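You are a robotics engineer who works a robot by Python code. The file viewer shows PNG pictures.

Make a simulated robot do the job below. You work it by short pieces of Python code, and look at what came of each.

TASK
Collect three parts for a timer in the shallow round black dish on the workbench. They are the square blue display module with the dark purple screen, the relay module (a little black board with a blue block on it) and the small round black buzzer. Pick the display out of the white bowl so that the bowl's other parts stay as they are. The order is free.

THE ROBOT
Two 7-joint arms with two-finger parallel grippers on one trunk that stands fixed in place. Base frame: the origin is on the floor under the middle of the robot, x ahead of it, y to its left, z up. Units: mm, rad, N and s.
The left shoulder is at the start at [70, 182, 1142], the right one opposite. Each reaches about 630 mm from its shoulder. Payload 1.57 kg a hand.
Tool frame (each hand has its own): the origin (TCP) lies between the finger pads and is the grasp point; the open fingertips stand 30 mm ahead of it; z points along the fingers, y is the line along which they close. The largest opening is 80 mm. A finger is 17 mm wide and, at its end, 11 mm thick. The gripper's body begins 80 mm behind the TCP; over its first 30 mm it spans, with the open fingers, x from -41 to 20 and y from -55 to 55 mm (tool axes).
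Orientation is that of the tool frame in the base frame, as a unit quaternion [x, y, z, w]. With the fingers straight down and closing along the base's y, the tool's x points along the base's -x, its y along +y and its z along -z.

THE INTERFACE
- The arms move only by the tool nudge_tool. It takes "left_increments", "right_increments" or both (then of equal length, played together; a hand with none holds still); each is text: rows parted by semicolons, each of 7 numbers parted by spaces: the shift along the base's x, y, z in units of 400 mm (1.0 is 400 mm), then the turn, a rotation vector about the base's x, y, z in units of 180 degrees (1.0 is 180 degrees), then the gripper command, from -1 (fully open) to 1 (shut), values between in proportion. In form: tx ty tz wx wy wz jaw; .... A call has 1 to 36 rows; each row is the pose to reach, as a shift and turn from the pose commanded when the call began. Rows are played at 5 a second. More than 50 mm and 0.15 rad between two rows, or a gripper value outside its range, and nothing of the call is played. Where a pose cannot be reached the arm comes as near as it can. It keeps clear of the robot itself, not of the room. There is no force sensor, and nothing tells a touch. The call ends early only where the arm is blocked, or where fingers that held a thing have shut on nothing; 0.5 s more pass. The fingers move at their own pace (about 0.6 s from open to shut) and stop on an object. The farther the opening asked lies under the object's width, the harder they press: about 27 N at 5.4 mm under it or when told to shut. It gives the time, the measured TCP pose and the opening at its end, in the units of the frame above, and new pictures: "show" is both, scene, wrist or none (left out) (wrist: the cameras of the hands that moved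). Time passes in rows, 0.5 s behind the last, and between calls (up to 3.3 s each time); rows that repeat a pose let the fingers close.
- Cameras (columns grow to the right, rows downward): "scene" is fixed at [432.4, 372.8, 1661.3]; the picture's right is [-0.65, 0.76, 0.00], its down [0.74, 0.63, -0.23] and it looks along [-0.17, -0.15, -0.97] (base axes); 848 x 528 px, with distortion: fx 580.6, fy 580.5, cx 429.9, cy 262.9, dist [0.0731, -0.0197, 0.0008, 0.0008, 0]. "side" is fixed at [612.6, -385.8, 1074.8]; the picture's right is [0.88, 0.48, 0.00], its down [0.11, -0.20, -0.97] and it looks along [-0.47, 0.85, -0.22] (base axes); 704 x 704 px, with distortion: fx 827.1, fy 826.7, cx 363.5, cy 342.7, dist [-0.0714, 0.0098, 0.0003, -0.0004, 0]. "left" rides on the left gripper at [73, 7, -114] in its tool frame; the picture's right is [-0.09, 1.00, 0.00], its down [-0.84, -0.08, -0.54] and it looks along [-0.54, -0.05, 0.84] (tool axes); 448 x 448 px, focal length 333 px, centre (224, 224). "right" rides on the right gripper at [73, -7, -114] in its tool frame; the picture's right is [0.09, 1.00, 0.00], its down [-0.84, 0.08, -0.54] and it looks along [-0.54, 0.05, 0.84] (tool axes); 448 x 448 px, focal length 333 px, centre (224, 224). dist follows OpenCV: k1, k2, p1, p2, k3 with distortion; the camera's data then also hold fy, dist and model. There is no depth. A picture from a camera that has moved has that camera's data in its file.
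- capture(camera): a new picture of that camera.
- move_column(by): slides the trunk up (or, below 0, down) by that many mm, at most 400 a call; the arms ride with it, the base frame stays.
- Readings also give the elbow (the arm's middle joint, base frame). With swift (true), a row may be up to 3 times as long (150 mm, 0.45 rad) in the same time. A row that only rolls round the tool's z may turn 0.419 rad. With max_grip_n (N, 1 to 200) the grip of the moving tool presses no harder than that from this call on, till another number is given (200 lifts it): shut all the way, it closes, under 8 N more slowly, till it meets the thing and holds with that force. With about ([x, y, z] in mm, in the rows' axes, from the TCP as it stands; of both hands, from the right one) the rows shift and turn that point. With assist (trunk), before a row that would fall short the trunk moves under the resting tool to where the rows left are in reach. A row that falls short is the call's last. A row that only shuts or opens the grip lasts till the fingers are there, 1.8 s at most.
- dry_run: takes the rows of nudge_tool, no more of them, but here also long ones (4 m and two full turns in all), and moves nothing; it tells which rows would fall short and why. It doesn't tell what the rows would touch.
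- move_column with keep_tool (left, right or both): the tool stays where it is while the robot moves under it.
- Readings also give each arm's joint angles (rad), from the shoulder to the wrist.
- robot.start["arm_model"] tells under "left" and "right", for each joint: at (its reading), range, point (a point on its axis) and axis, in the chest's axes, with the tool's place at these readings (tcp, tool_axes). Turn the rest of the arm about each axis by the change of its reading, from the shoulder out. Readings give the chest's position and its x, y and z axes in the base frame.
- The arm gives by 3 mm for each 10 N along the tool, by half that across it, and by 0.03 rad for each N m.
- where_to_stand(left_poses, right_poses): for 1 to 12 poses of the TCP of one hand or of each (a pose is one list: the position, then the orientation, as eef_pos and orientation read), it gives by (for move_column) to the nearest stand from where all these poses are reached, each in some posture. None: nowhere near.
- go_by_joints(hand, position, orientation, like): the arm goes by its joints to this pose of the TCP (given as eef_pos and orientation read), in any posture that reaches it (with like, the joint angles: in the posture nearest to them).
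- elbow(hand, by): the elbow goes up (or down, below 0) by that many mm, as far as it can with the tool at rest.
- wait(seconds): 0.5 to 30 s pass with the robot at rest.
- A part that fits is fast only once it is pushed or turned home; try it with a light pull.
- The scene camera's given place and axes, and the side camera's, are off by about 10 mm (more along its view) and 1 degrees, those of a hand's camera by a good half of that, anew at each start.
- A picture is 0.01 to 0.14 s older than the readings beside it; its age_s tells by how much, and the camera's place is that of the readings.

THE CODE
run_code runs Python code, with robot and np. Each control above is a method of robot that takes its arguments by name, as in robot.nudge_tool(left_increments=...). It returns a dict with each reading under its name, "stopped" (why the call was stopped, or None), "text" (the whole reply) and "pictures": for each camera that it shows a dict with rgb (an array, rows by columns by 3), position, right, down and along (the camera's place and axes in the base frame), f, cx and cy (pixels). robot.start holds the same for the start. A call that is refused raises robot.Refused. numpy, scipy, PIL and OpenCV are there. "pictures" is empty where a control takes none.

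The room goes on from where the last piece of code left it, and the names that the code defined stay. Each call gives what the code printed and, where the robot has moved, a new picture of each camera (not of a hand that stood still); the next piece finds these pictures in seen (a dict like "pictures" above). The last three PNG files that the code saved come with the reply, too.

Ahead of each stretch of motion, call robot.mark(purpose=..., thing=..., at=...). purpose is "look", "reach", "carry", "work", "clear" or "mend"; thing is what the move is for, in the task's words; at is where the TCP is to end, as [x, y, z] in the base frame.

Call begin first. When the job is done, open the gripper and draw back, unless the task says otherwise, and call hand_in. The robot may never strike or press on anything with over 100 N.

Request:
begin()

```text
The code runs in /workdir/runs/start0.
time: 0.0
left_eef_pos: [262.2, 276.9, 1072.9]
left_orientation: [-0.001, 1.0, 0.0, 0.001]
left_grip_width: 79.9
left_joint angles: [0.129, 2.189, 0.195, 2.07, -0.878, 1.543, -2.628]
left_elbow: [76.8, 355.8, 1276.0]
right_eef_pos: [330.0, 7.1, 1089.3]
right_orientation: [0.0, 1.0, 0.0, -0.001]
right_grip_width: 80.0
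right_joint angles: [1.869, 0.049, -1.216, 1.361, -1.333, 1.981, -1.726]
right_elbow: [277.0, -173.0, 1214.2]
trunk travel left (down, up): [-780.0, 160.0]
chest position: [2.9, 2.0, 1142.8]
chest axes: [[1.0, 0.0004, -0.002], [-0.0004, 1.0, -0.0015], [0.002, 0.0015, 1.0]]
at 0 s; pictures: scene, right, left, side
```

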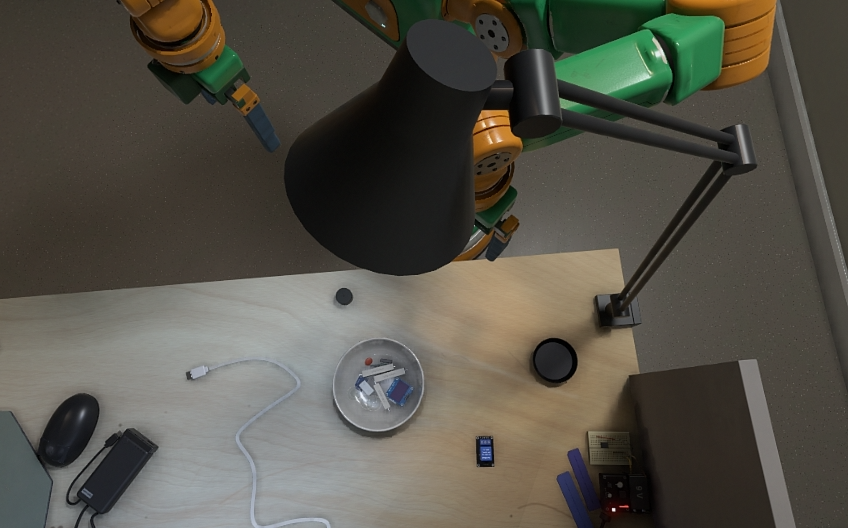

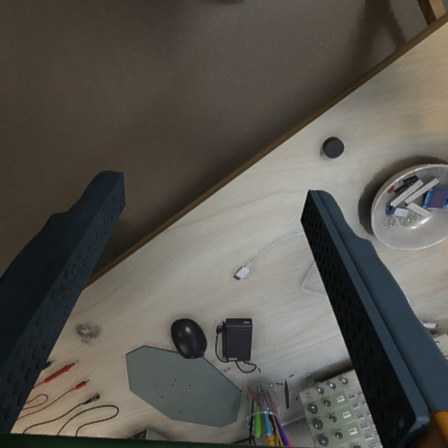

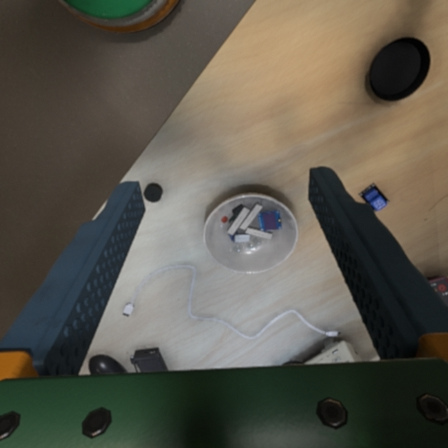

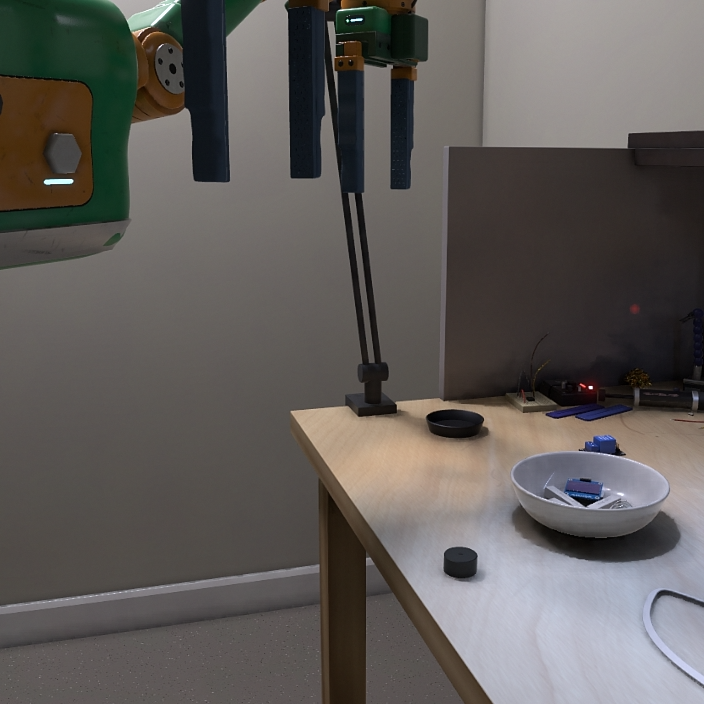

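```python
import numpy as np, cv2, os
from PIL import Image
print(robot.start.keys())
P=robot.start['pictures']
for k,v in P.items():
    print(k,{a:(b if a!='rgb' else b.shape) for a,b in v.items()})
print(robot.start['arm_model'])
print(os.getcwd(), os.listdir('.'))
def crop(pic,box,scale,name):
    im=Image.fromarray(np.asarray(pic['rgb']).astype(np.uint8)).crop(box)
    im=im.resize((im.width*scale,im.height*scale),Image.BICUBIC); im.save(name)
crop(P['scene'],(320,275,440,445),6,'a.png')
crop(P['side'],(420,390,690,600),4,'b.png')
crop(P['left'],(190,175,310,285),8,'c.png')
```

```text
dict_keys(['stopped', 'text', 'time', 'left_eef_pos', 'left_orientation', 'left_grip_width', 'left_joint angles', 'left_elbow', 'right_eef_pos', 'right_orientation', 'right_grip_width', 'right_joint angles', 'right_elbow', 'trunk travel left (down, up)', 'chest position', 'chest axes', 'pictures', 'arm_model'])
scene {'position': array([ 432.4,  372.8, 1661.3]), 'right': array([-0.6476,  0.762 ,  0.    ]), 'down': array([ 0.7417,  0.6304, -0.229 ]), 'along': array([-0.1745, -0.1483, -0.9734]), 'f': 580.6, 'cx': 429.9, 'cy': 262.9, 'fy': 580.5, 'dist': array([ 0.0731, -0.0197,  0.0008,  0.0008,  0.    ]), 'model': 'radial', 'age_s': 0.12, 'rgb': (528, 848, 3)}
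right {'position': array([ 2.5730e+02, -6.0000e-01,  1.2032e+03]), 'right': array([-9.230e-02,  9.957e-01, -6.000e-04]), 'down': array([0.8372, 0.0779, 0.5414]), 'along': array([ 0.5391,  0.0495, -0.8407]), 'f': 332.9, 'cx': 224.0, 'cy': 224.0, 'age_s': 0.098, 'rgb': (448, 448, 3)}
left {'position': array([ 189.4,  283.6, 1187.2]), 'right': array([ 9.030e-02,  9.959e-01, -7.000e-04]), 'down': array([ 0.8371, -0.0756,  0.5418]), 'along': array([ 0.5395, -0.0496, -0.8405]), 'f': 332.9, 'cx': 224.0, 'cy': 224.0, 'age_s': 0.098, 'rgb': (448, 448, 3)}
side {'position': array([ 612.6, -385.8, 1074.8]), 'right': array([0.8765, 0.4814, 0.    ]), 'down': array([ 0.108 , -0.1967, -0.9745]), 'along': array([-0.4691,  0.8541, -0.2244]), 'f': 827.1, 'cx': 363.5, 'cy': 342.7, 'fy': 826.7, 'dist': array([-0.0714,  0.0098,  0.0003, -0.0004,  0.    ]), 'model': 'radial', 'age_s': 0.098, 'rgb': (704, 704, 3)}
{'left': {'at': [0.12898, 2.18829, 0.196, 2.07031, -0.87877, 1.54235, -2.62847], 'range': [[-1.15192, 2.96706], [-0.40143, 2.56563], [-2.56563, 2.56563], [0.03491, 2.51327], [-2.86234, 2.86234], [-2.00713, 2.00713], [-3.00197, 3.00197]], 'point': [[67.7, 128.0, 0.1], [67.7, 180.3, 0.2], [62.7, 233.6, 37.9], [72.5, 355.6, 132.3], [137.4, 338.8, 145.0], [256.9, 271.7, 141.6], [257.2, 271.9, 86.6]], 'axis': [[0.0, -1.0, -0.0015], [0.9914, -0.0002, 0.1306], [0.0756, -0.8144, -0.5753], [0.2976, 0.5691, -0.7665], [-0.8716, 0.4895, 0.0251], [0.4898, 0.8718, 0.0049], [-0.0053, -0.0027, 1.0]], 'slides': [False, False, False, False, False, False, False], 'tcp': [258.0, 272.3, -68.4], 'tool_axes': [[-1.0, -0.0013, -0.0053], [-0.0013, 1.0, 0.0027], [0.0053, 0.0027, -1.0]]}, 'right': {'at': [1.86977, 0.04887, -1.2158, 1.36083, -1.3343, 1.98095, -1.72683], 'range': [[-1.15192, 2.96706], [-0.40143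, 2.56563], [-2.56563, 2.56563], [0.03491, 2.51327], [-2.86234, 2.86234], [-2.00713, 2.00713], [-3.00197, 3.00197]], 'point': [[67.7, -131.6, -0.3], [67.7, -183.8, -0.3], [130.2, -187.0, 19.1], [274.7, -173.6, 72.1], [304.9, -120.7, 102.8], [324.3, 3.4, 157.8], [324.4, 3.5, 102.8]], 'axis': [[0.0, -1.0, -0.0015], [0.2964, 0.0015, -0.9551], [0.9539, -0.0493, 0.296], [-0.2942, -0.3485, 0.89], [0.1409, 0.9052, 0.401], [-0.9879, 0.155, -0.0026], [0.0029, 0.002, -1.0]], 'slides': [False, False, False, False, False, False, False], 'tcp': [324.9, 3.8, -52.2], 'tool_axes': [[-1.0, -0.0004, -0.0029], [-0.0004, 1.0, 0.002], [0.0029, 0.002, -1.0]]}}
/workdir/runs/start0 ['now.json', '.link', '.new', '.mark', '.shown', 'printed.txt', 'pics']
at 0 s; pictures: a.png, b.png, c.png
```

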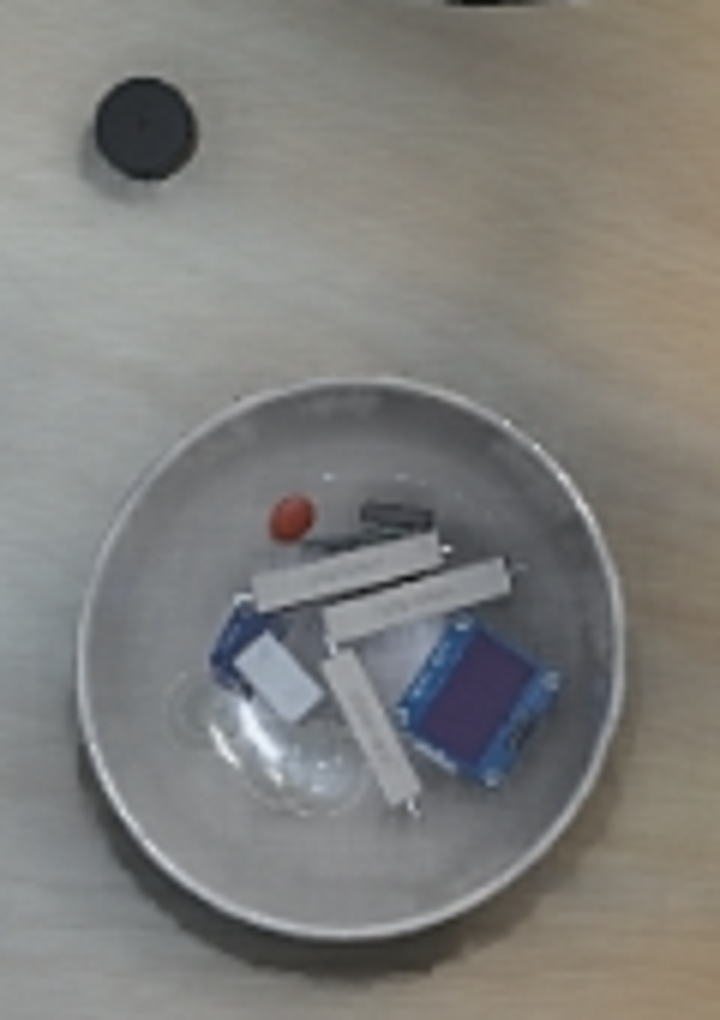

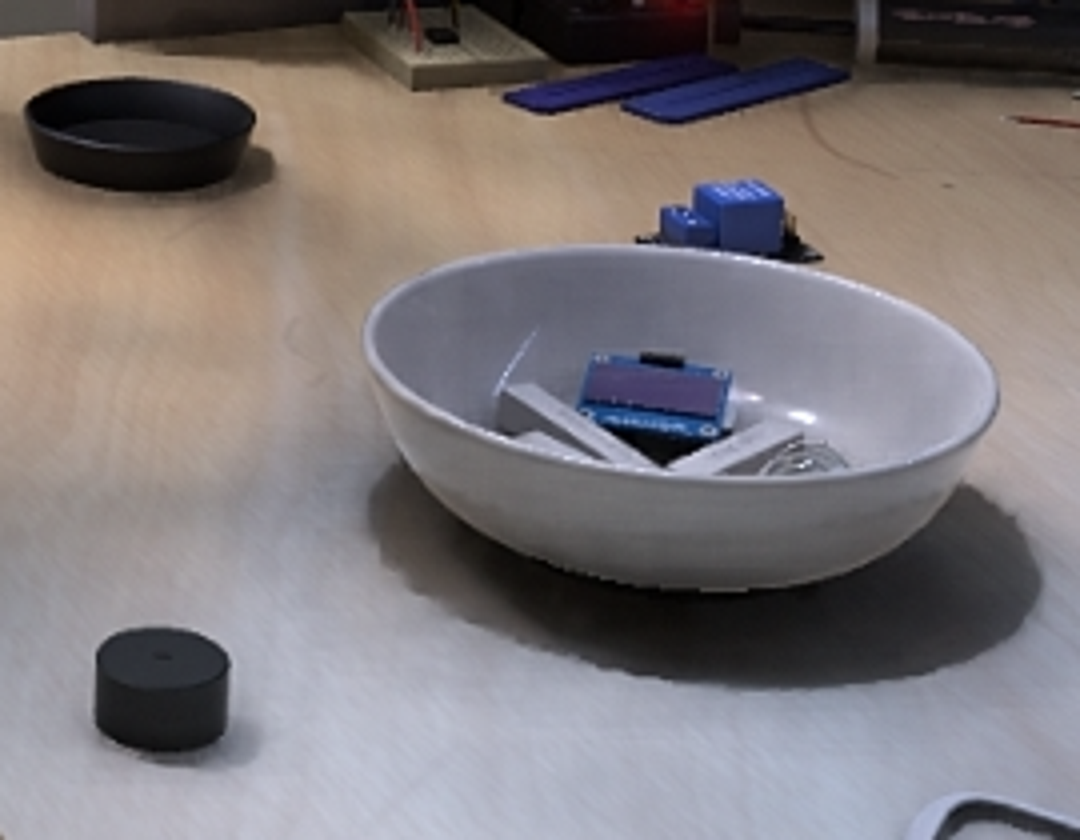

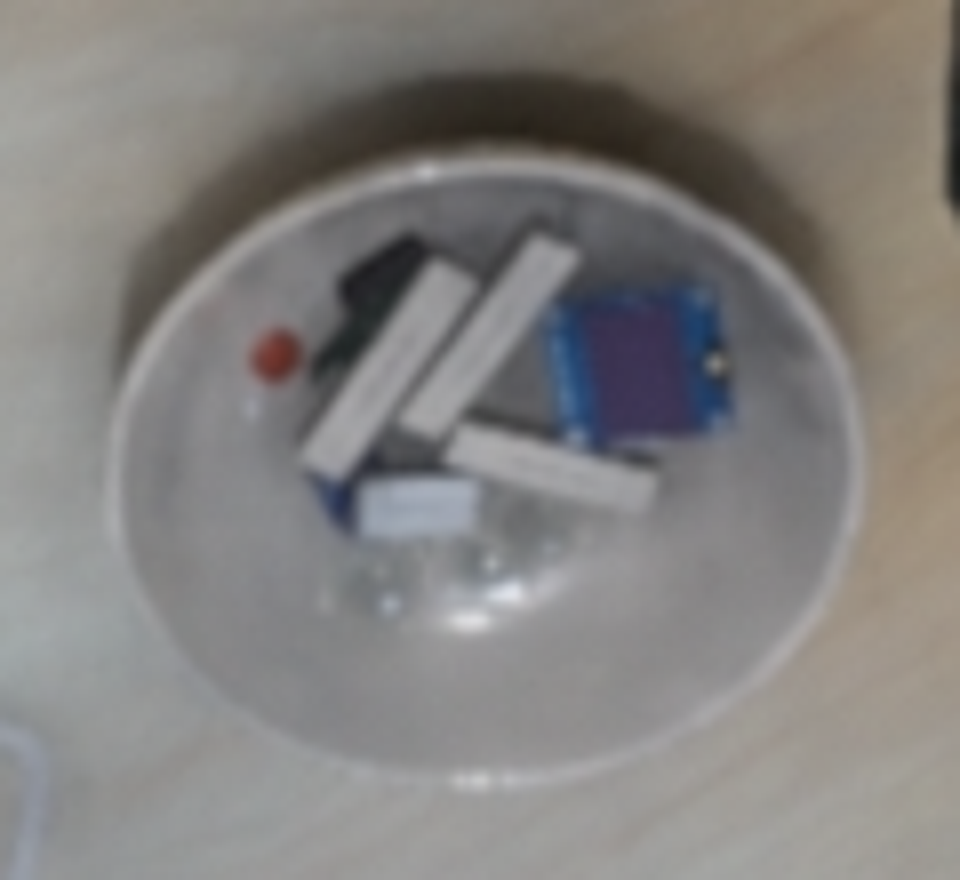

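```python
def ray(pic,u,v):
    f=pic['f']; fy=pic.get('fy',f)
    if 'dist' in pic:
        K=np.array([[f,0,pic['cx']],[0,fy,pic['cy']],[0,0,1.]])
        x,y=cv2.undistortPoints(np.array([[[u,v]]],float),K,np.array(pic['dist'],float))[0,0]
    else: x,y=(u-pic['cx'])/f,(v-pic['cy'])/fy
    d=x*np.array(pic['right'])+y*np.array(pic['down'])+np.array(pic['along'])
    return np.array(pic['position'],float),d/np.linalg.norm(d)
def proj(pic,X):
    X=np.atleast_2d(np.array(X,float))-pic['position']
    c=np.stack([X@pic['right'],X@pic['down'],X@pic['along']],1)
    f=pic['f']; fy=pic.get('fy',f)
    K=np.array([[f,0,pic['cx']],[0,fy,pic['cy']],[0,0,1.]])
    return cv2.projectPoints(c,np.zeros(3),np.zeros(3),K,np.array(pic.get('dist',np.zeros(5)),float))[0][:,0]
def tri(obs):
    A=np.zeros((3,3));b=np.zeros(3);R=[]
    for pic,u,v in obs:
        o,d=ray(pic,u,v);M=np.eye(3)-np.outer(d,d);A+=M;b+=M@o;R.append((o,M))
    X=np.linalg.solve(A,b)
    return X.round(1),[round(float(np.linalg.norm(M@(X-o))),1) for o,M in R]
def onz(pic,u,v,z):
    o,d=ray(pic,u,v);return o+d*(z-o[2])/d[2]
S,D,L,Rr=P['scene'],P['side'],P['left'],P['right']
print('buzzer top',tri([(S,344.2,296.3),(D,460.6,554),(L,153,192),(Rr,333.5,147.5)]))
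print('disp',tri([(S,399.5,391.3),(D,584,487),(L,270,220.5),(Rr,437,199)]))
print('relay',tri([(S,485.5,452),(D,604.5,438),(L,376,199)]))
print('dish',tri([(S,555,360),(D,455,418.5),(L,400,68)]))
print('tablecorner',tri([(S,618,248.5),(D,290.5,411)]))
print('lamp base joint',tri([(S,620,303),(D,373,371)]))
crop(S,(460,325,600,480),6,'a.png')
crop(L,(340,20,448,230),5,'b.png')
crop(Rr,(300,120,448,260),6,'c.png')
```

```text
buzzer top (array([397.9, 165.1, 768.3]), [4.7, 2.9, 2.2, 4.3])
disp (array([453.4, 327.6, 778. ]), [3.1, 2.2, 1.5, 4.7])
relay (array([434.8, 479.4, 772.9]), [1.6, 1.6, 2.8])
dish (array([263.3, 478. , 770.3]), [1.8, 2.2, 0.7])
tablecorner (array([ 53.5, 447.2, 754.9]), [3.5, 3.5])
lamp base joint (array([143.5, 495. , 808.5]), [1.0, 1.0])
at 0 s; pictures: a.png, b.png, c.png
```

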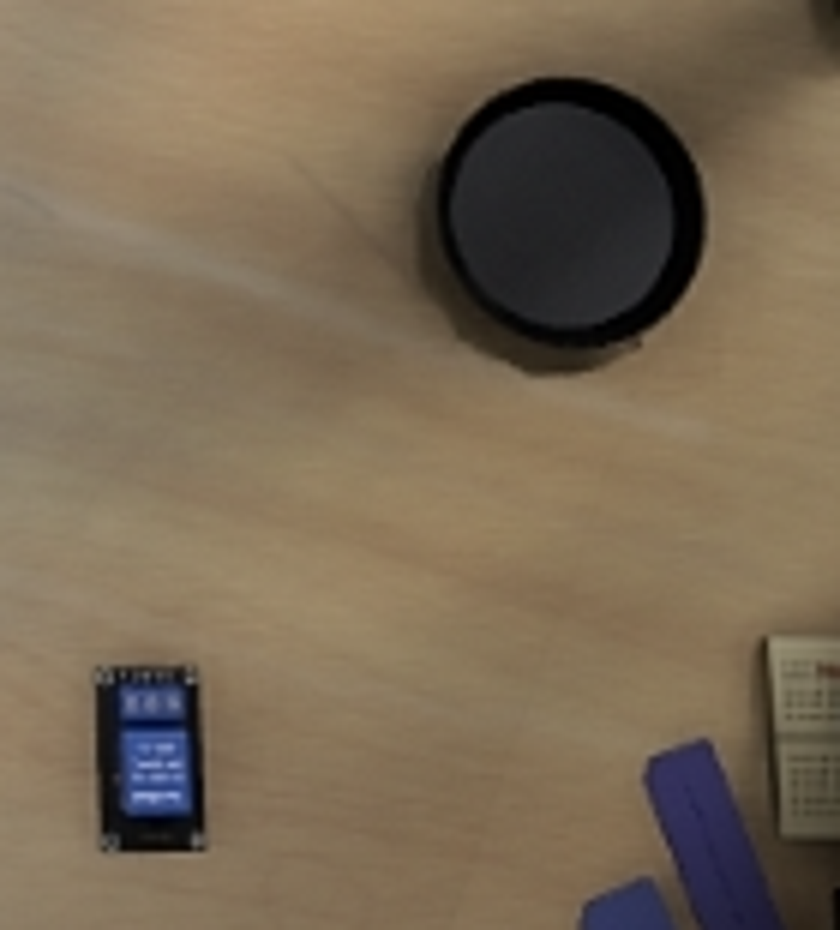

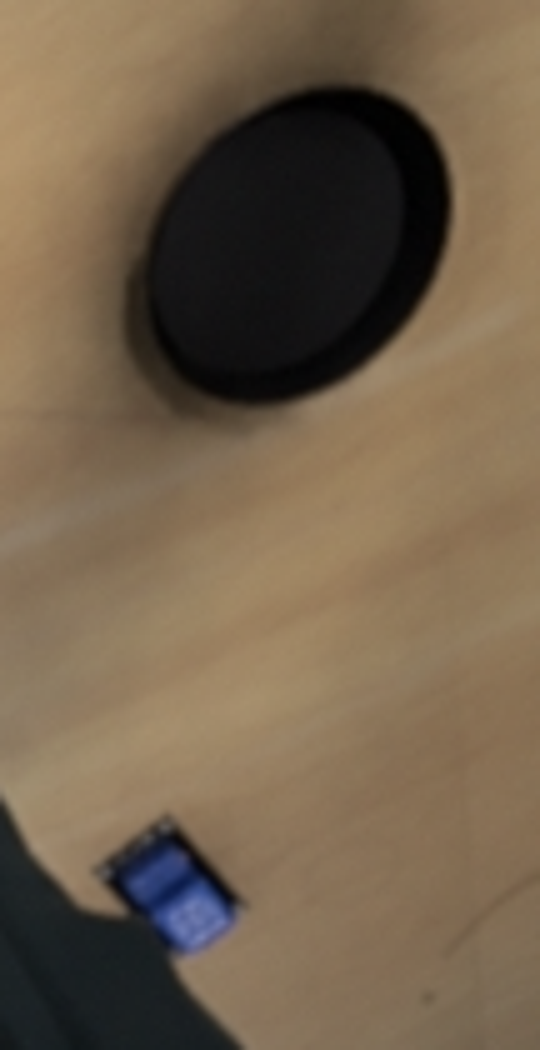

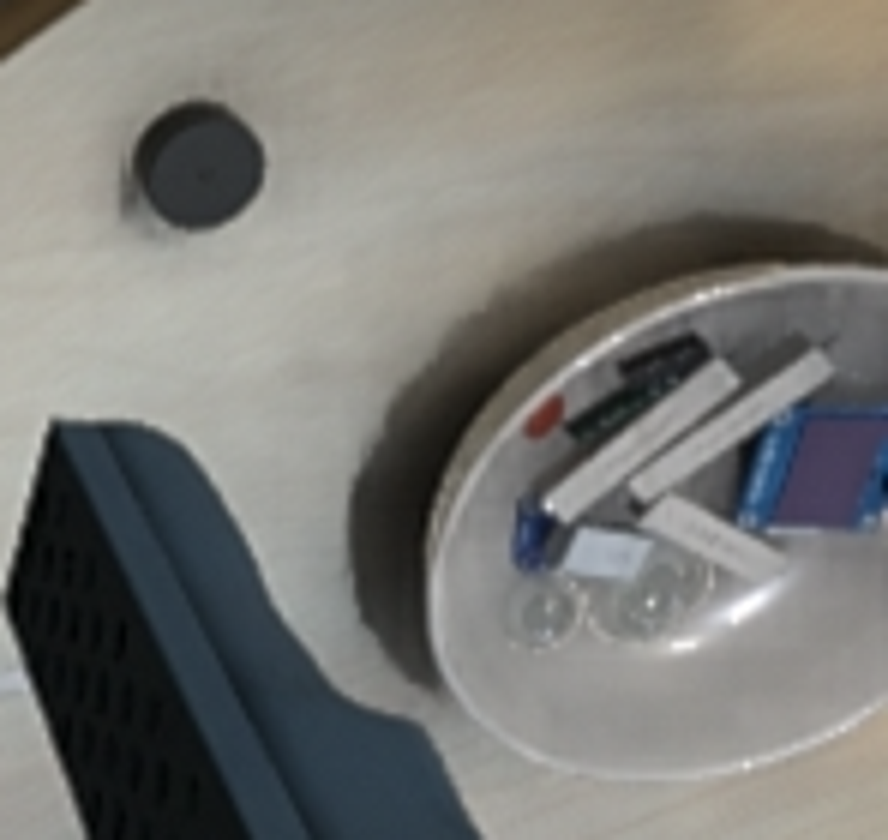

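```python
# lamp elbow: scene ray vs side plane
o1,d1=ray(D,371,360);_,d2=ray(D,346,150)
print(ray(D,352,195))
_,d2=ray(D,352,195)
n=np.cross(d1,d2)
o,d=ray(S,730,152);t=((o1-o)@n)/(d@n);print('lamp elbow',o+t*d)
for z in (1200,1250,1300,1350,1400,1450):
    print(z,onz(S,737,148,z).round(),onz(S,533,92,z).round(),onz(S,450,55,z).round(),onz(S,385,180,z).round(), np.linalg.norm(onz(S,285,180,z)-onz(S,480,180,z)).round())
for nm,pts,z in [('dish',[(460+438/6,325+212/6),(460+706/6,325+212/6),(460+572/6,325+77/6),(460+572/6,325+348/6)],772),('dishfloor',[(460+451/6,325+214/6),(460+675/6,325+214/6),(460+563/6,325+101/6),(460+563/6,325+329/6)],758),
  ('relay',[(460+94/6,325+666/6),(460+200/6,325+666/6),(460+208/6,325+851/6),(460+101/6,325+853/6)],758),
  ('buz',[(320+94/6,275+128/6),(320+197/6,275+128/6)],768),
  ('disp',[(320+464/6,275+612/6),(320+563/6,275+679/6),(320+494/6,275+790/6),(320+391/6,275+720/6)],778),
  ('bowl',[(320+78/6,275+660/6),(320+625/6,275+660/6),(320+352/6,275+377/6),(320+352/6,275+941/6)],800)]:
    X=np.array([onz(S,u-.5,v-.5,z) for u,v in pts]);print(nm,X.round(1),np.linalg.norm(X-np.roll(X,-1,0),axis=1).round(1))
crop(D,(160,0,460,220),4,'a.png')
crop(S,(400,0,848,340),3,'b.png')
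```

```text
(array([ 612.6, -385.8, 1074.8]), array([-0.49278552,  0.86876532, -0.04908403]))
lamp elbow [ 125.37937769  429.94554687 1216.00748488]
1200 [ 108.  434. 1200.] [ 175.  272. 1200.] [ 194.  194. 1200.] [ 319.  227. 1200.] 164.0
1250 [ 143.  428. 1250.] [ 203.  283. 1250.] [ 220.  213. 1250.] [ 332.  243. 1250.] 146.0
1300 [ 178.  421. 1300.] [ 231.  294. 1300.] [ 246.  233. 1300.] [ 344.  259. 1300.] 128.0
1350 [ 213.  414. 1350.] [ 259.  305. 1350.] [ 272.  252. 1350.] [ 356.  275. 1350.] 111.0
1400 [ 248.  408. 1400.] [ 287.  316. 1400.] [ 298.  271. 1400.] [ 368.  290. 1400.] 93.0
1450 [ 284.  401. 1450.] [ 315.  327. 1450.] [ 323.  291. 1450.] [ 381.  306. 1450.] 75.0
dish [[287.2 452.3 772. ]
 [243.7 503.  772. ]
 [238.6 457.2 772. ]
 [291.9 497.8 772. ]] [66.8 46.  67.  45.8]
dishfloor [[283.2 456.4 758. ]
 [246.2 499.4 758. ]
 [241.9 460.6 758. ]
 [287.5 495.2 758. ]] [56.7 39.1 57.3 39.1]
relay [[427.5 456.7 758. ]
 [410.4 476.6 758. ]
 [442.6 504.7 758. ]
 [459.9 485.3 758. ]] [26.2 42.7 26.1 43.2]
buz [[407.9 158.4 768. ]
 [390.7 178.7 768. ]] [26.7 26.7]
disp [[438.4 313.3 778. ]
 [434.8 342.5 778. ]
 [465.7 346.9 778. ]
 [469.6 316.6 778. ]] [29.5 31.2 30.5 31.3]
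bowl [[506.7 251.2 800. ]
 [421.7 351.8 800. ]
 [413.5 256.5 800. ]
 [512.4 344.5 800. ]] [131.8  95.7 132.4  93.5]
at 0 s; pictures: a.png, b.png
```

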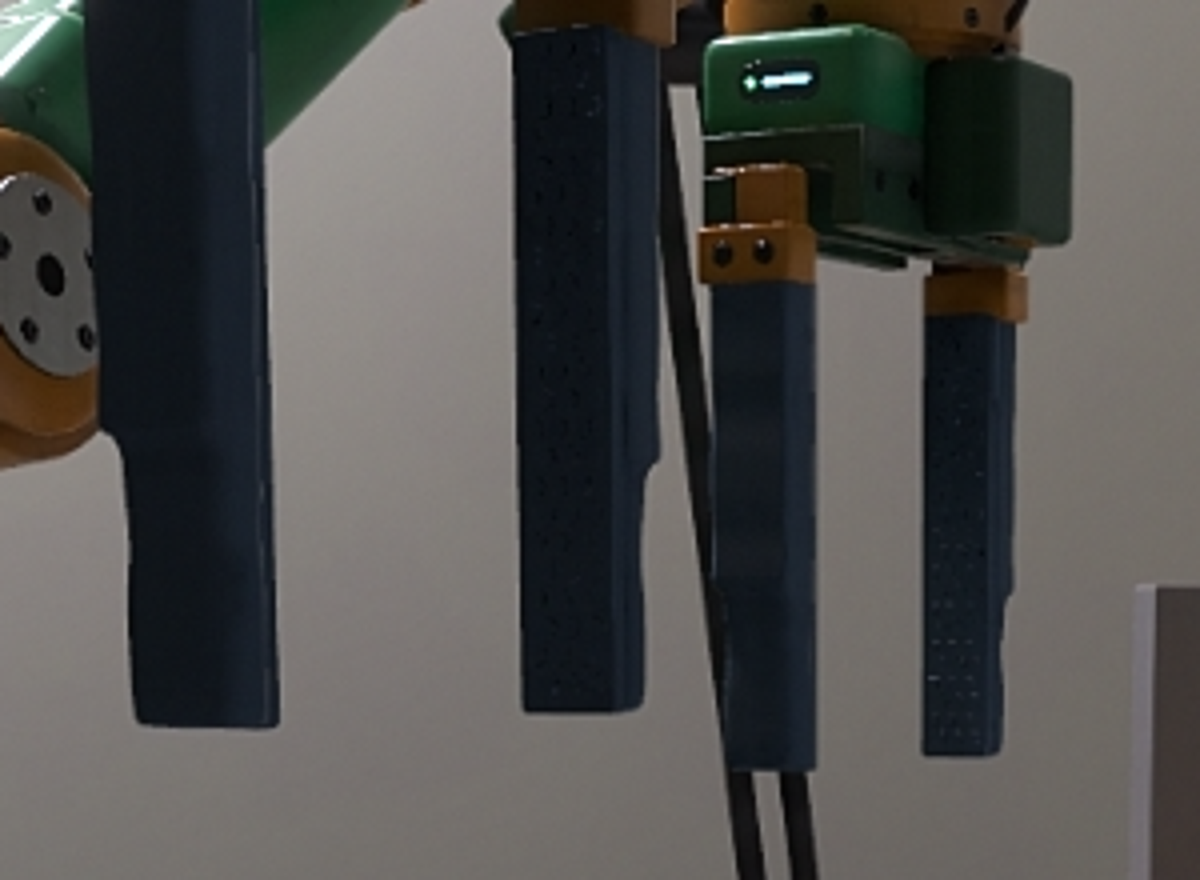

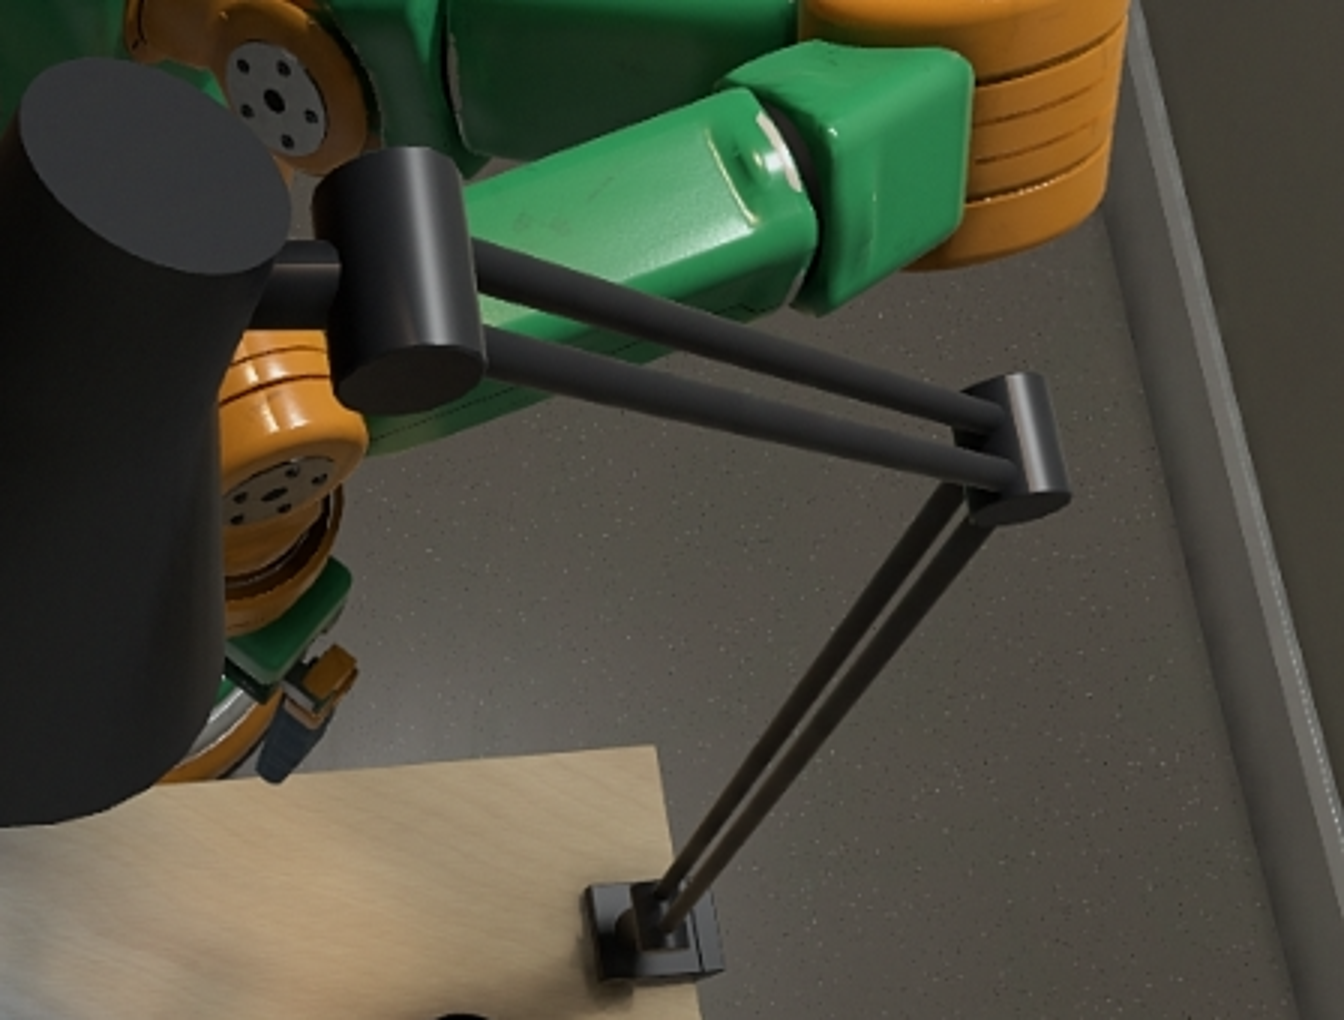

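```python
from scipy.spatial.transform import Rotation as Rot, Slerp
print('lamp elbow',tri([(S,737,148),(D,331,12)]))
print('edge',[onz(S,u,v,755).round() for u,v in [(618,248.5),(0,299),(637,374)]])
def rows_str(rows): return '; '.join(' '.join('%.5f'%x for x in r) for r in rows)
p0=np.array(robot.start['left_eef_pos'])
tgt=np.array([445,320,880.])
rows=[list((tgt-p0)*s/400)+[0,0,0,-1] for s in np.linspace(0.1,1,10)]
r=robot.dry_run(left_increments=rows_str(rows));print(r)
q0=[0,1,0,0]
print(robot.where_to_stand(left_poses=[[453,328,800]+q0,[398,165,788]+q0,[263,478,790]+q0]))
print(robot.where_to_stand(left_poses=[[435,480,790]+q0]))
crop(D,(535,465,635,515),12,'a.png')
crop(D,(415,400,495,445),12,'b.png')
crop(D,(570,425,640,465),14,'c.png')
```

```text
lamp elbow (array([ 125. ,  430.4, 1226. ]), [1.0, 1.0])
edge [array([ 57., 449., 755.]), array([ 740., -231.,  755.]), array([198., 586., 755.])]
{'stopped': None, 'text': 'left hand would fall short: row 9, 10 (row 9: joint 1, 7 at its end (1 is at the shoulder); short by 5.0 mm and 0.0 rad; another posture of the arm reaches the last pose; with assist the robot looks for a place from which the rows are in reach)', 'left hand would fall short': 'row 9, 10 (row 9: joint 1, 7 at its end (1 is at the shoulder); short by 5.0 mm and 0.0 rad; another posture of the arm reaches the last pose; with assist the robot looks for a place from which the rows are in reach)', 'pictures': {}}
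{'stopped': None, 'text': 'by: None', 'by': None, 'pictures': {}}
{'stopped': None, 'text': 'by: None', 'by': None, 'pictures': {}}
at 0 s; pictures: scene, side, a.png, b.png, c.png
```

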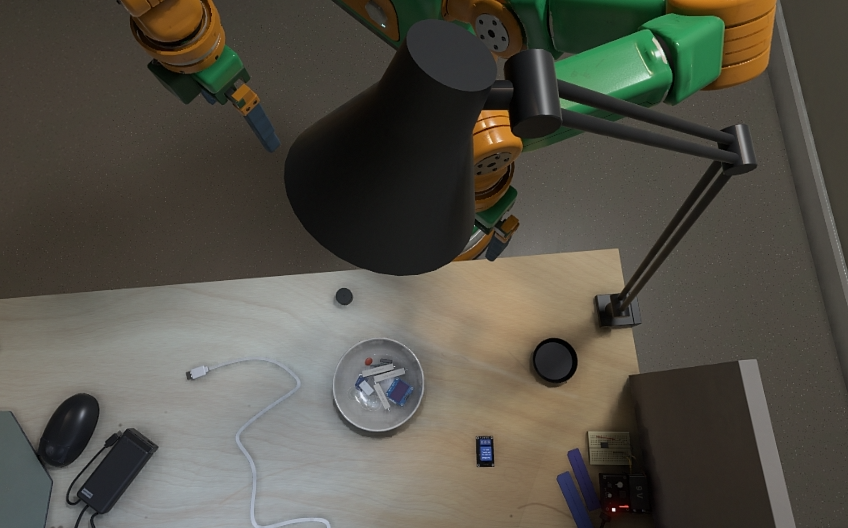

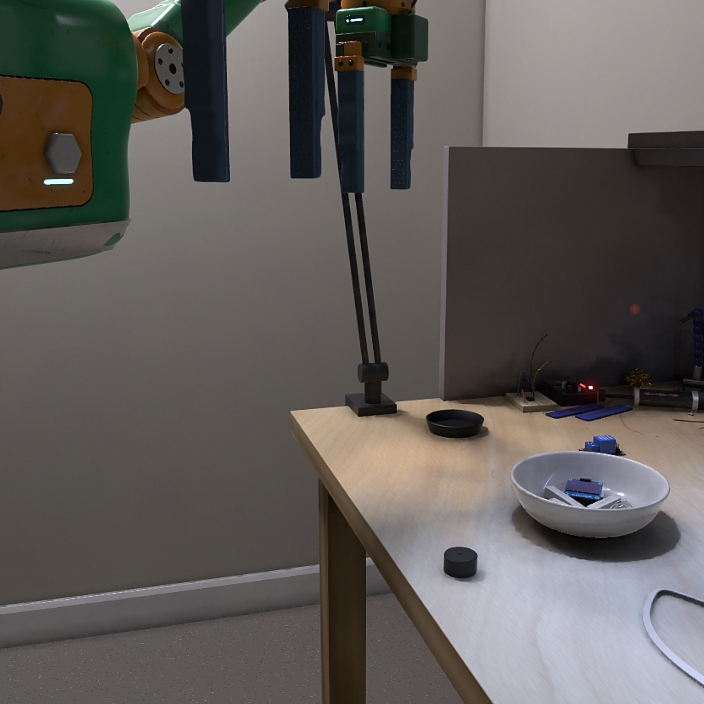

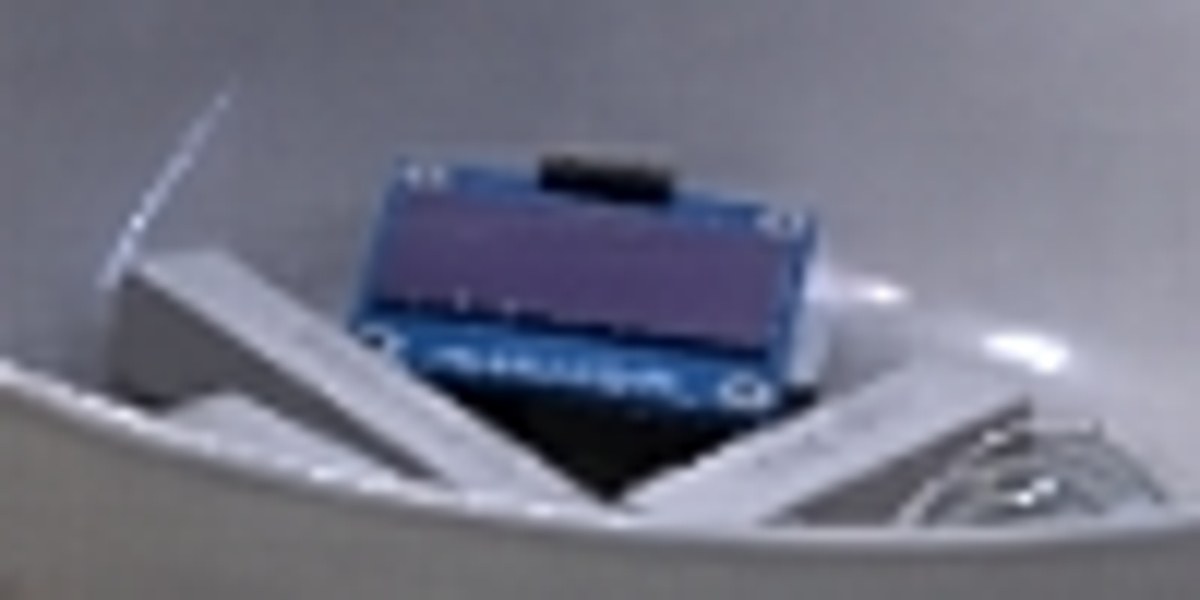

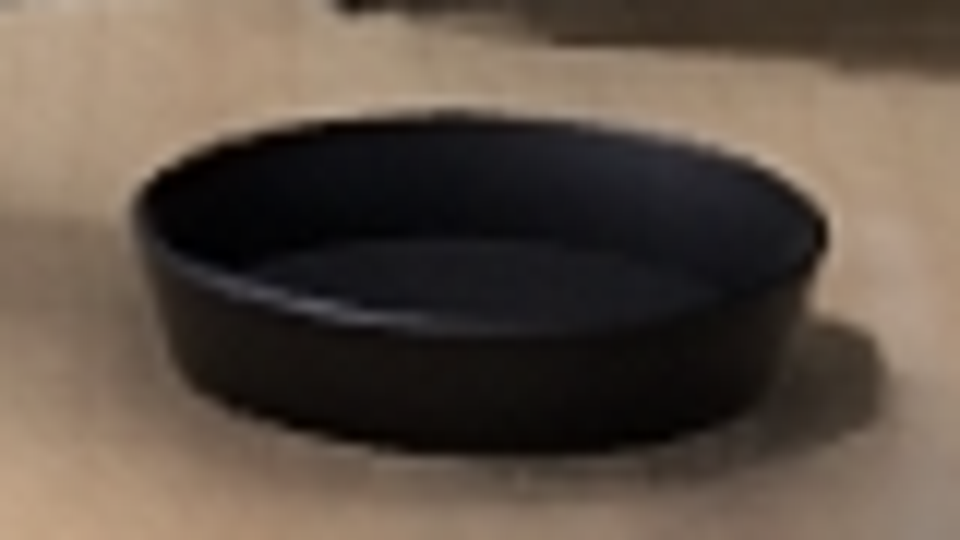

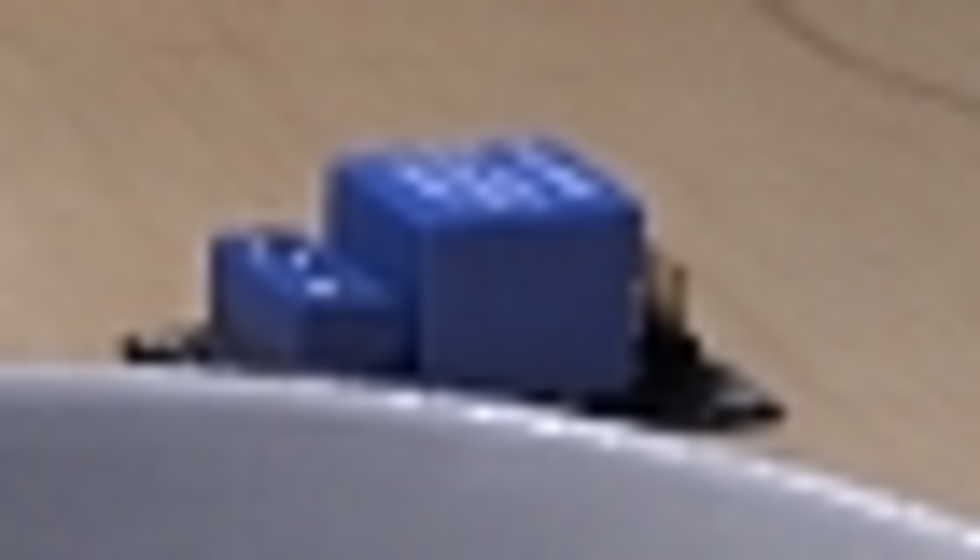

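```python
from scipy.optimize import least_squares
AM=robot.start['arm_model']['left']
Q0=np.array(AM['at']);RNG=np.array(AM['range']);PT=np.array(AM['point']);AX=np.array(AM['axis']);AX/=np.linalg.norm(AX,axis=1)[:,None]
TCP0=np.array(AM['tcp']);TA=np.array(AM['tool_axes']).T
CH=np.array([4.2,4.2,1141.8])
def rv(a,t):
    K=np.array([[0,-a[2],a[1]],[a[2],0,-a[0]],[-a[1],a[0],0]]);return np.eye(3)+np.sin(t)*K+(1-np.cos(t))*K@K
def fk(q,dz=0):
    R=np.eye(3);t=CH+[0,0,dz];pts=[];axs=[]
    for i in range(7):
        pts.append(R@PT[i]+t);axs.append(R@AX[i])
        Ri=rv(AX[i],q[i]-Q0[i]);t=t+R@(PT[i]-Ri@PT[i]);R=R@Ri
    return R@TCP0+t,R@TA,np.array(pts),np.array(axs)
def jac(q,dz):
    p,R,pts,axs=fk(q,dz)
    return p,R,np.vstack([np.cross(axs,p-pts).T/1000,axs.T])
def ikstep(q,p,R,dz,n=40):
    q=q.copy()
    for _ in range(n):
        pc,Rc,J=jac(q,dz)
        e=np.r_[(p-pc)/1000,Rot.from_matrix(R@Rc.T).as_rotvec()]
        if np.abs(e).max()<2e-5:break
        free=np.ones(7,bool)
        for k in range(4):
            Jf=J*free
            dq=Jf.T@np.linalg.solve(Jf@Jf.T+1e-4*np.eye(6),e)
            bad=((q+dq<RNG[:,0]+.02)&(dq<0))|((q+dq>RNG[:,1]-.02)&(dq>0))
            if not bad.any():break
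            free&=~bad
        m=np.abs(dq).max()
        q=np.clip(q+dq*min(1,.1/max(m,1e-9)),RNG[:,0],RNG[:,1])
    return q,np.linalg.norm(e[:3])*1000,np.linalg.norm(e[3:])
LAMP=np.vstack([np.linspace([143.5,495,808],[125,430.4,1226],60),np.linspace([125,430.4,1226],[298,320,1420],40)])
def segd(a,b,Pts):
    t=np.clip((Pts-a)@(b-a)/((b-a)@(b-a)),0,1);return np.linalg.norm(a+t[:,None]*(b-a)-Pts,axis=1).min()
def lampd(q,dz):
    p,R,pts,axs=fk(q,dz)
    return np.round([segd(pts[3]-25*axs[3],pts[3]+25*axs[3],LAMP),segd(pts[4],pts[5],LAMP),segd(p-114*R[:,2],p+R@[73,7,-114],LAMP)])
R0=Rot.from_quat([0,1,0,0]).as_matrix()
def ori(yaw,tilt=0,az=0):
    # yaw about z, then fingers leaned by tilt toward azimuth az
    a=np.radians(az);ax=np.array([np.sin(a),-np.cos(a),0])
    return rv(ax,np.radians(tilt))@rv([0,0,1],np.radians(yaw))@R0
def interp(pa,Ra,pb,Rb,n):
    w=Rot.from_matrix(Rb@Ra.T).as_rotvec()
    return [(np.array(pa)+(np.array(pb)-pa)*s,Rot.from_rotvec(w*s).as_matrix()@Ra) for s in np.linspace(0,1,n+1)[1:]]
def sim(q,dz,pb,Rb,n=12,verb=False):
    pa,Ra,_,_=fk(q,dz);mn=np.array([999.]*3);we=0
    for p,R in interp(pa,Ra,pb,Rb,n):
        q,ep,er=ikstep(q,p,R,dz);mn=np.minimum(mn,lampd(q,dz));we=max(we,ep)
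        if verb:print(q.round(2),round(ep,1),lampd(q,dz))
    print(' ->',np.round(pb),q.round(2),'err',round(ep,1),round(we,1),'elbow',fk(q,dz)[2][3].round(),'lamp',mn)
    return q
print(lampd(Q0,0),[lampd(Q0,d) for d in (-30,-60,-100,-150)])
q=sim(Q0,0,tgt,R0,10,True)
# display corners
cs={'S':[(464,612),(563,679),(494,790),(391,720)],'D':[(340,345),(400,155),(822,208),(785,420)],'L':[(540,303),(718,280),(738,428),(560,452)]}
DC=[]
for i in range(4):
    X,e=tri([(S,320+cs['S'][i][0]/6-.5,275+cs['S'][i][1]/6-.5),(D,535+cs['D'][i][0]/12-.5,465+cs['D'][i][1]/12-.5),(L,190+cs['L'][i][0]/8-.5,175+cs['L'][i][1]/8-.5)]);DC.append(X);print(X,e)
DC=np.array(DC);n=np.cross(DC[2]-DC[0],DC[1]-DC[3]);print(n/np.linalg.norm(n),np.linalg.norm(DC-np.roll(DC,-1,0),axis=1))
```

```text
[ 74.  64. 150.] [array([ 70.,  68., 168.]), array([ 74.,  77., 172.]), array([ 80.,  94., 177.]), array([ 87., 101., 183.])]
[ 0.    2.19  0.2   2.04 -0.93  1.46 -2.65] 0.0 [ 64.  56. 162.]
[-0.13  2.2   0.22  1.98 -0.98  1.38 -2.67] 0.0 [ 55.  53. 177.]
[-0.27  2.21  0.25  1.92 -1.    1.3  -2.7 ] 0.0 [ 49.  58. 187.]
[-0.42  2.24  0.28  1.83 -1.02  1.23 -2.74] 0.0 [ 49.  70. 197.]
[-0.57  2.27  0.32  1.73 -1.01  1.17 -2.78] 0.0 [ 55.  87. 208.]
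[-0.72  2.31  0.36  1.62 -1.    1.12 -2.83] 0.0 [ 69. 108. 220.]
[-0.86  2.35  0.41  1.48 -0.97  1.09 -2.9 ] 0.0 [ 88. 130. 233.]
[-1.02  2.4   0.47  1.32 -0.93  1.07 -2.97] 0.0 [111. 155. 246.]
[-1.02  2.44  0.4   1.34 -0.88  0.99 -2.97] 23.0 [113. 160. 248.]
[-1.02  2.46  0.35  1.37 -0.84  0.94 -2.97] 47.0 [114. 164. 249.]
 -> [445. 320. 880.] [-1.02  2.46  0.35  1.37 -0.84  0.94 -2.97] err 47.0 47.0 elbow [ 232.  315. 1217.] lamp [ 49.  53. 162.]
[437.7 310.5 774.8] [2.6, 1.4, 2.2]
[433.9 341.  778.5] [1.8, 1.4, 1.3]
[465.4 345.1 778.7] [1.9, 0.9, 1.8]
[470.1 313.5 774.5] [2.9, 0.8, 2.8]
[ 0.01534325 -0.12411531  0.99214917] [30.95771309 31.76633438 32.22250766 32.53997541]
at 0 s; pictures: none, as the robot has not moved
```

```python
from PIL import ImageDraw
def overlay(pic,box,scale,polys,name,gamma=1.0):
    a=np.asarray(pic['rgb']).astype(float);a=(255*(a/255)**gamma).astype(np.uint8)
    im=Image.fromarray(a).crop(box)
    im=im.resize((im.width*scale,im.height*scale),Image.BICUBIC);d=ImageDraw.Draw(im)
    for X,c in polys:
        uv=(proj(pic,X)+.5-box[:2])*scale
        if len(uv)==1:d.ellipse([uv[0,0]-3,uv[0,1]-3,uv[0,0]+3,uv[0,1]+3],outline=c)
        else:d.line([tuple(x) for x in uv],fill=c,width=1)
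    im.save(name)
def circ(c,a,r,n=60):
    a=np.array(a,float);u=np.cross(a,[1,0.1,0]);u/=np.linalg.norm(u);v=np.cross(a,u);t=np.linspace(0,2*np.pi,n)[:,None]
    return np.array(c)+r*(np.cos(t)*u+np.sin(t)*v)
p,R,pts,axs=fk(Q0)
polys=[(pts,'red'),(LAMP,'yellow')]+[(circ(pts[3]+s*axs[3],axs[3],34),'cyan') for s in (-28,28)]+[(circ(pts[4]+s*axs[4],axs[4],30),'white') for s in (20,0,-50)]
overlay(S,(400,0,848,340),3,polys,'a.png')
```

```text
at 0 s; pictures: a.png
```

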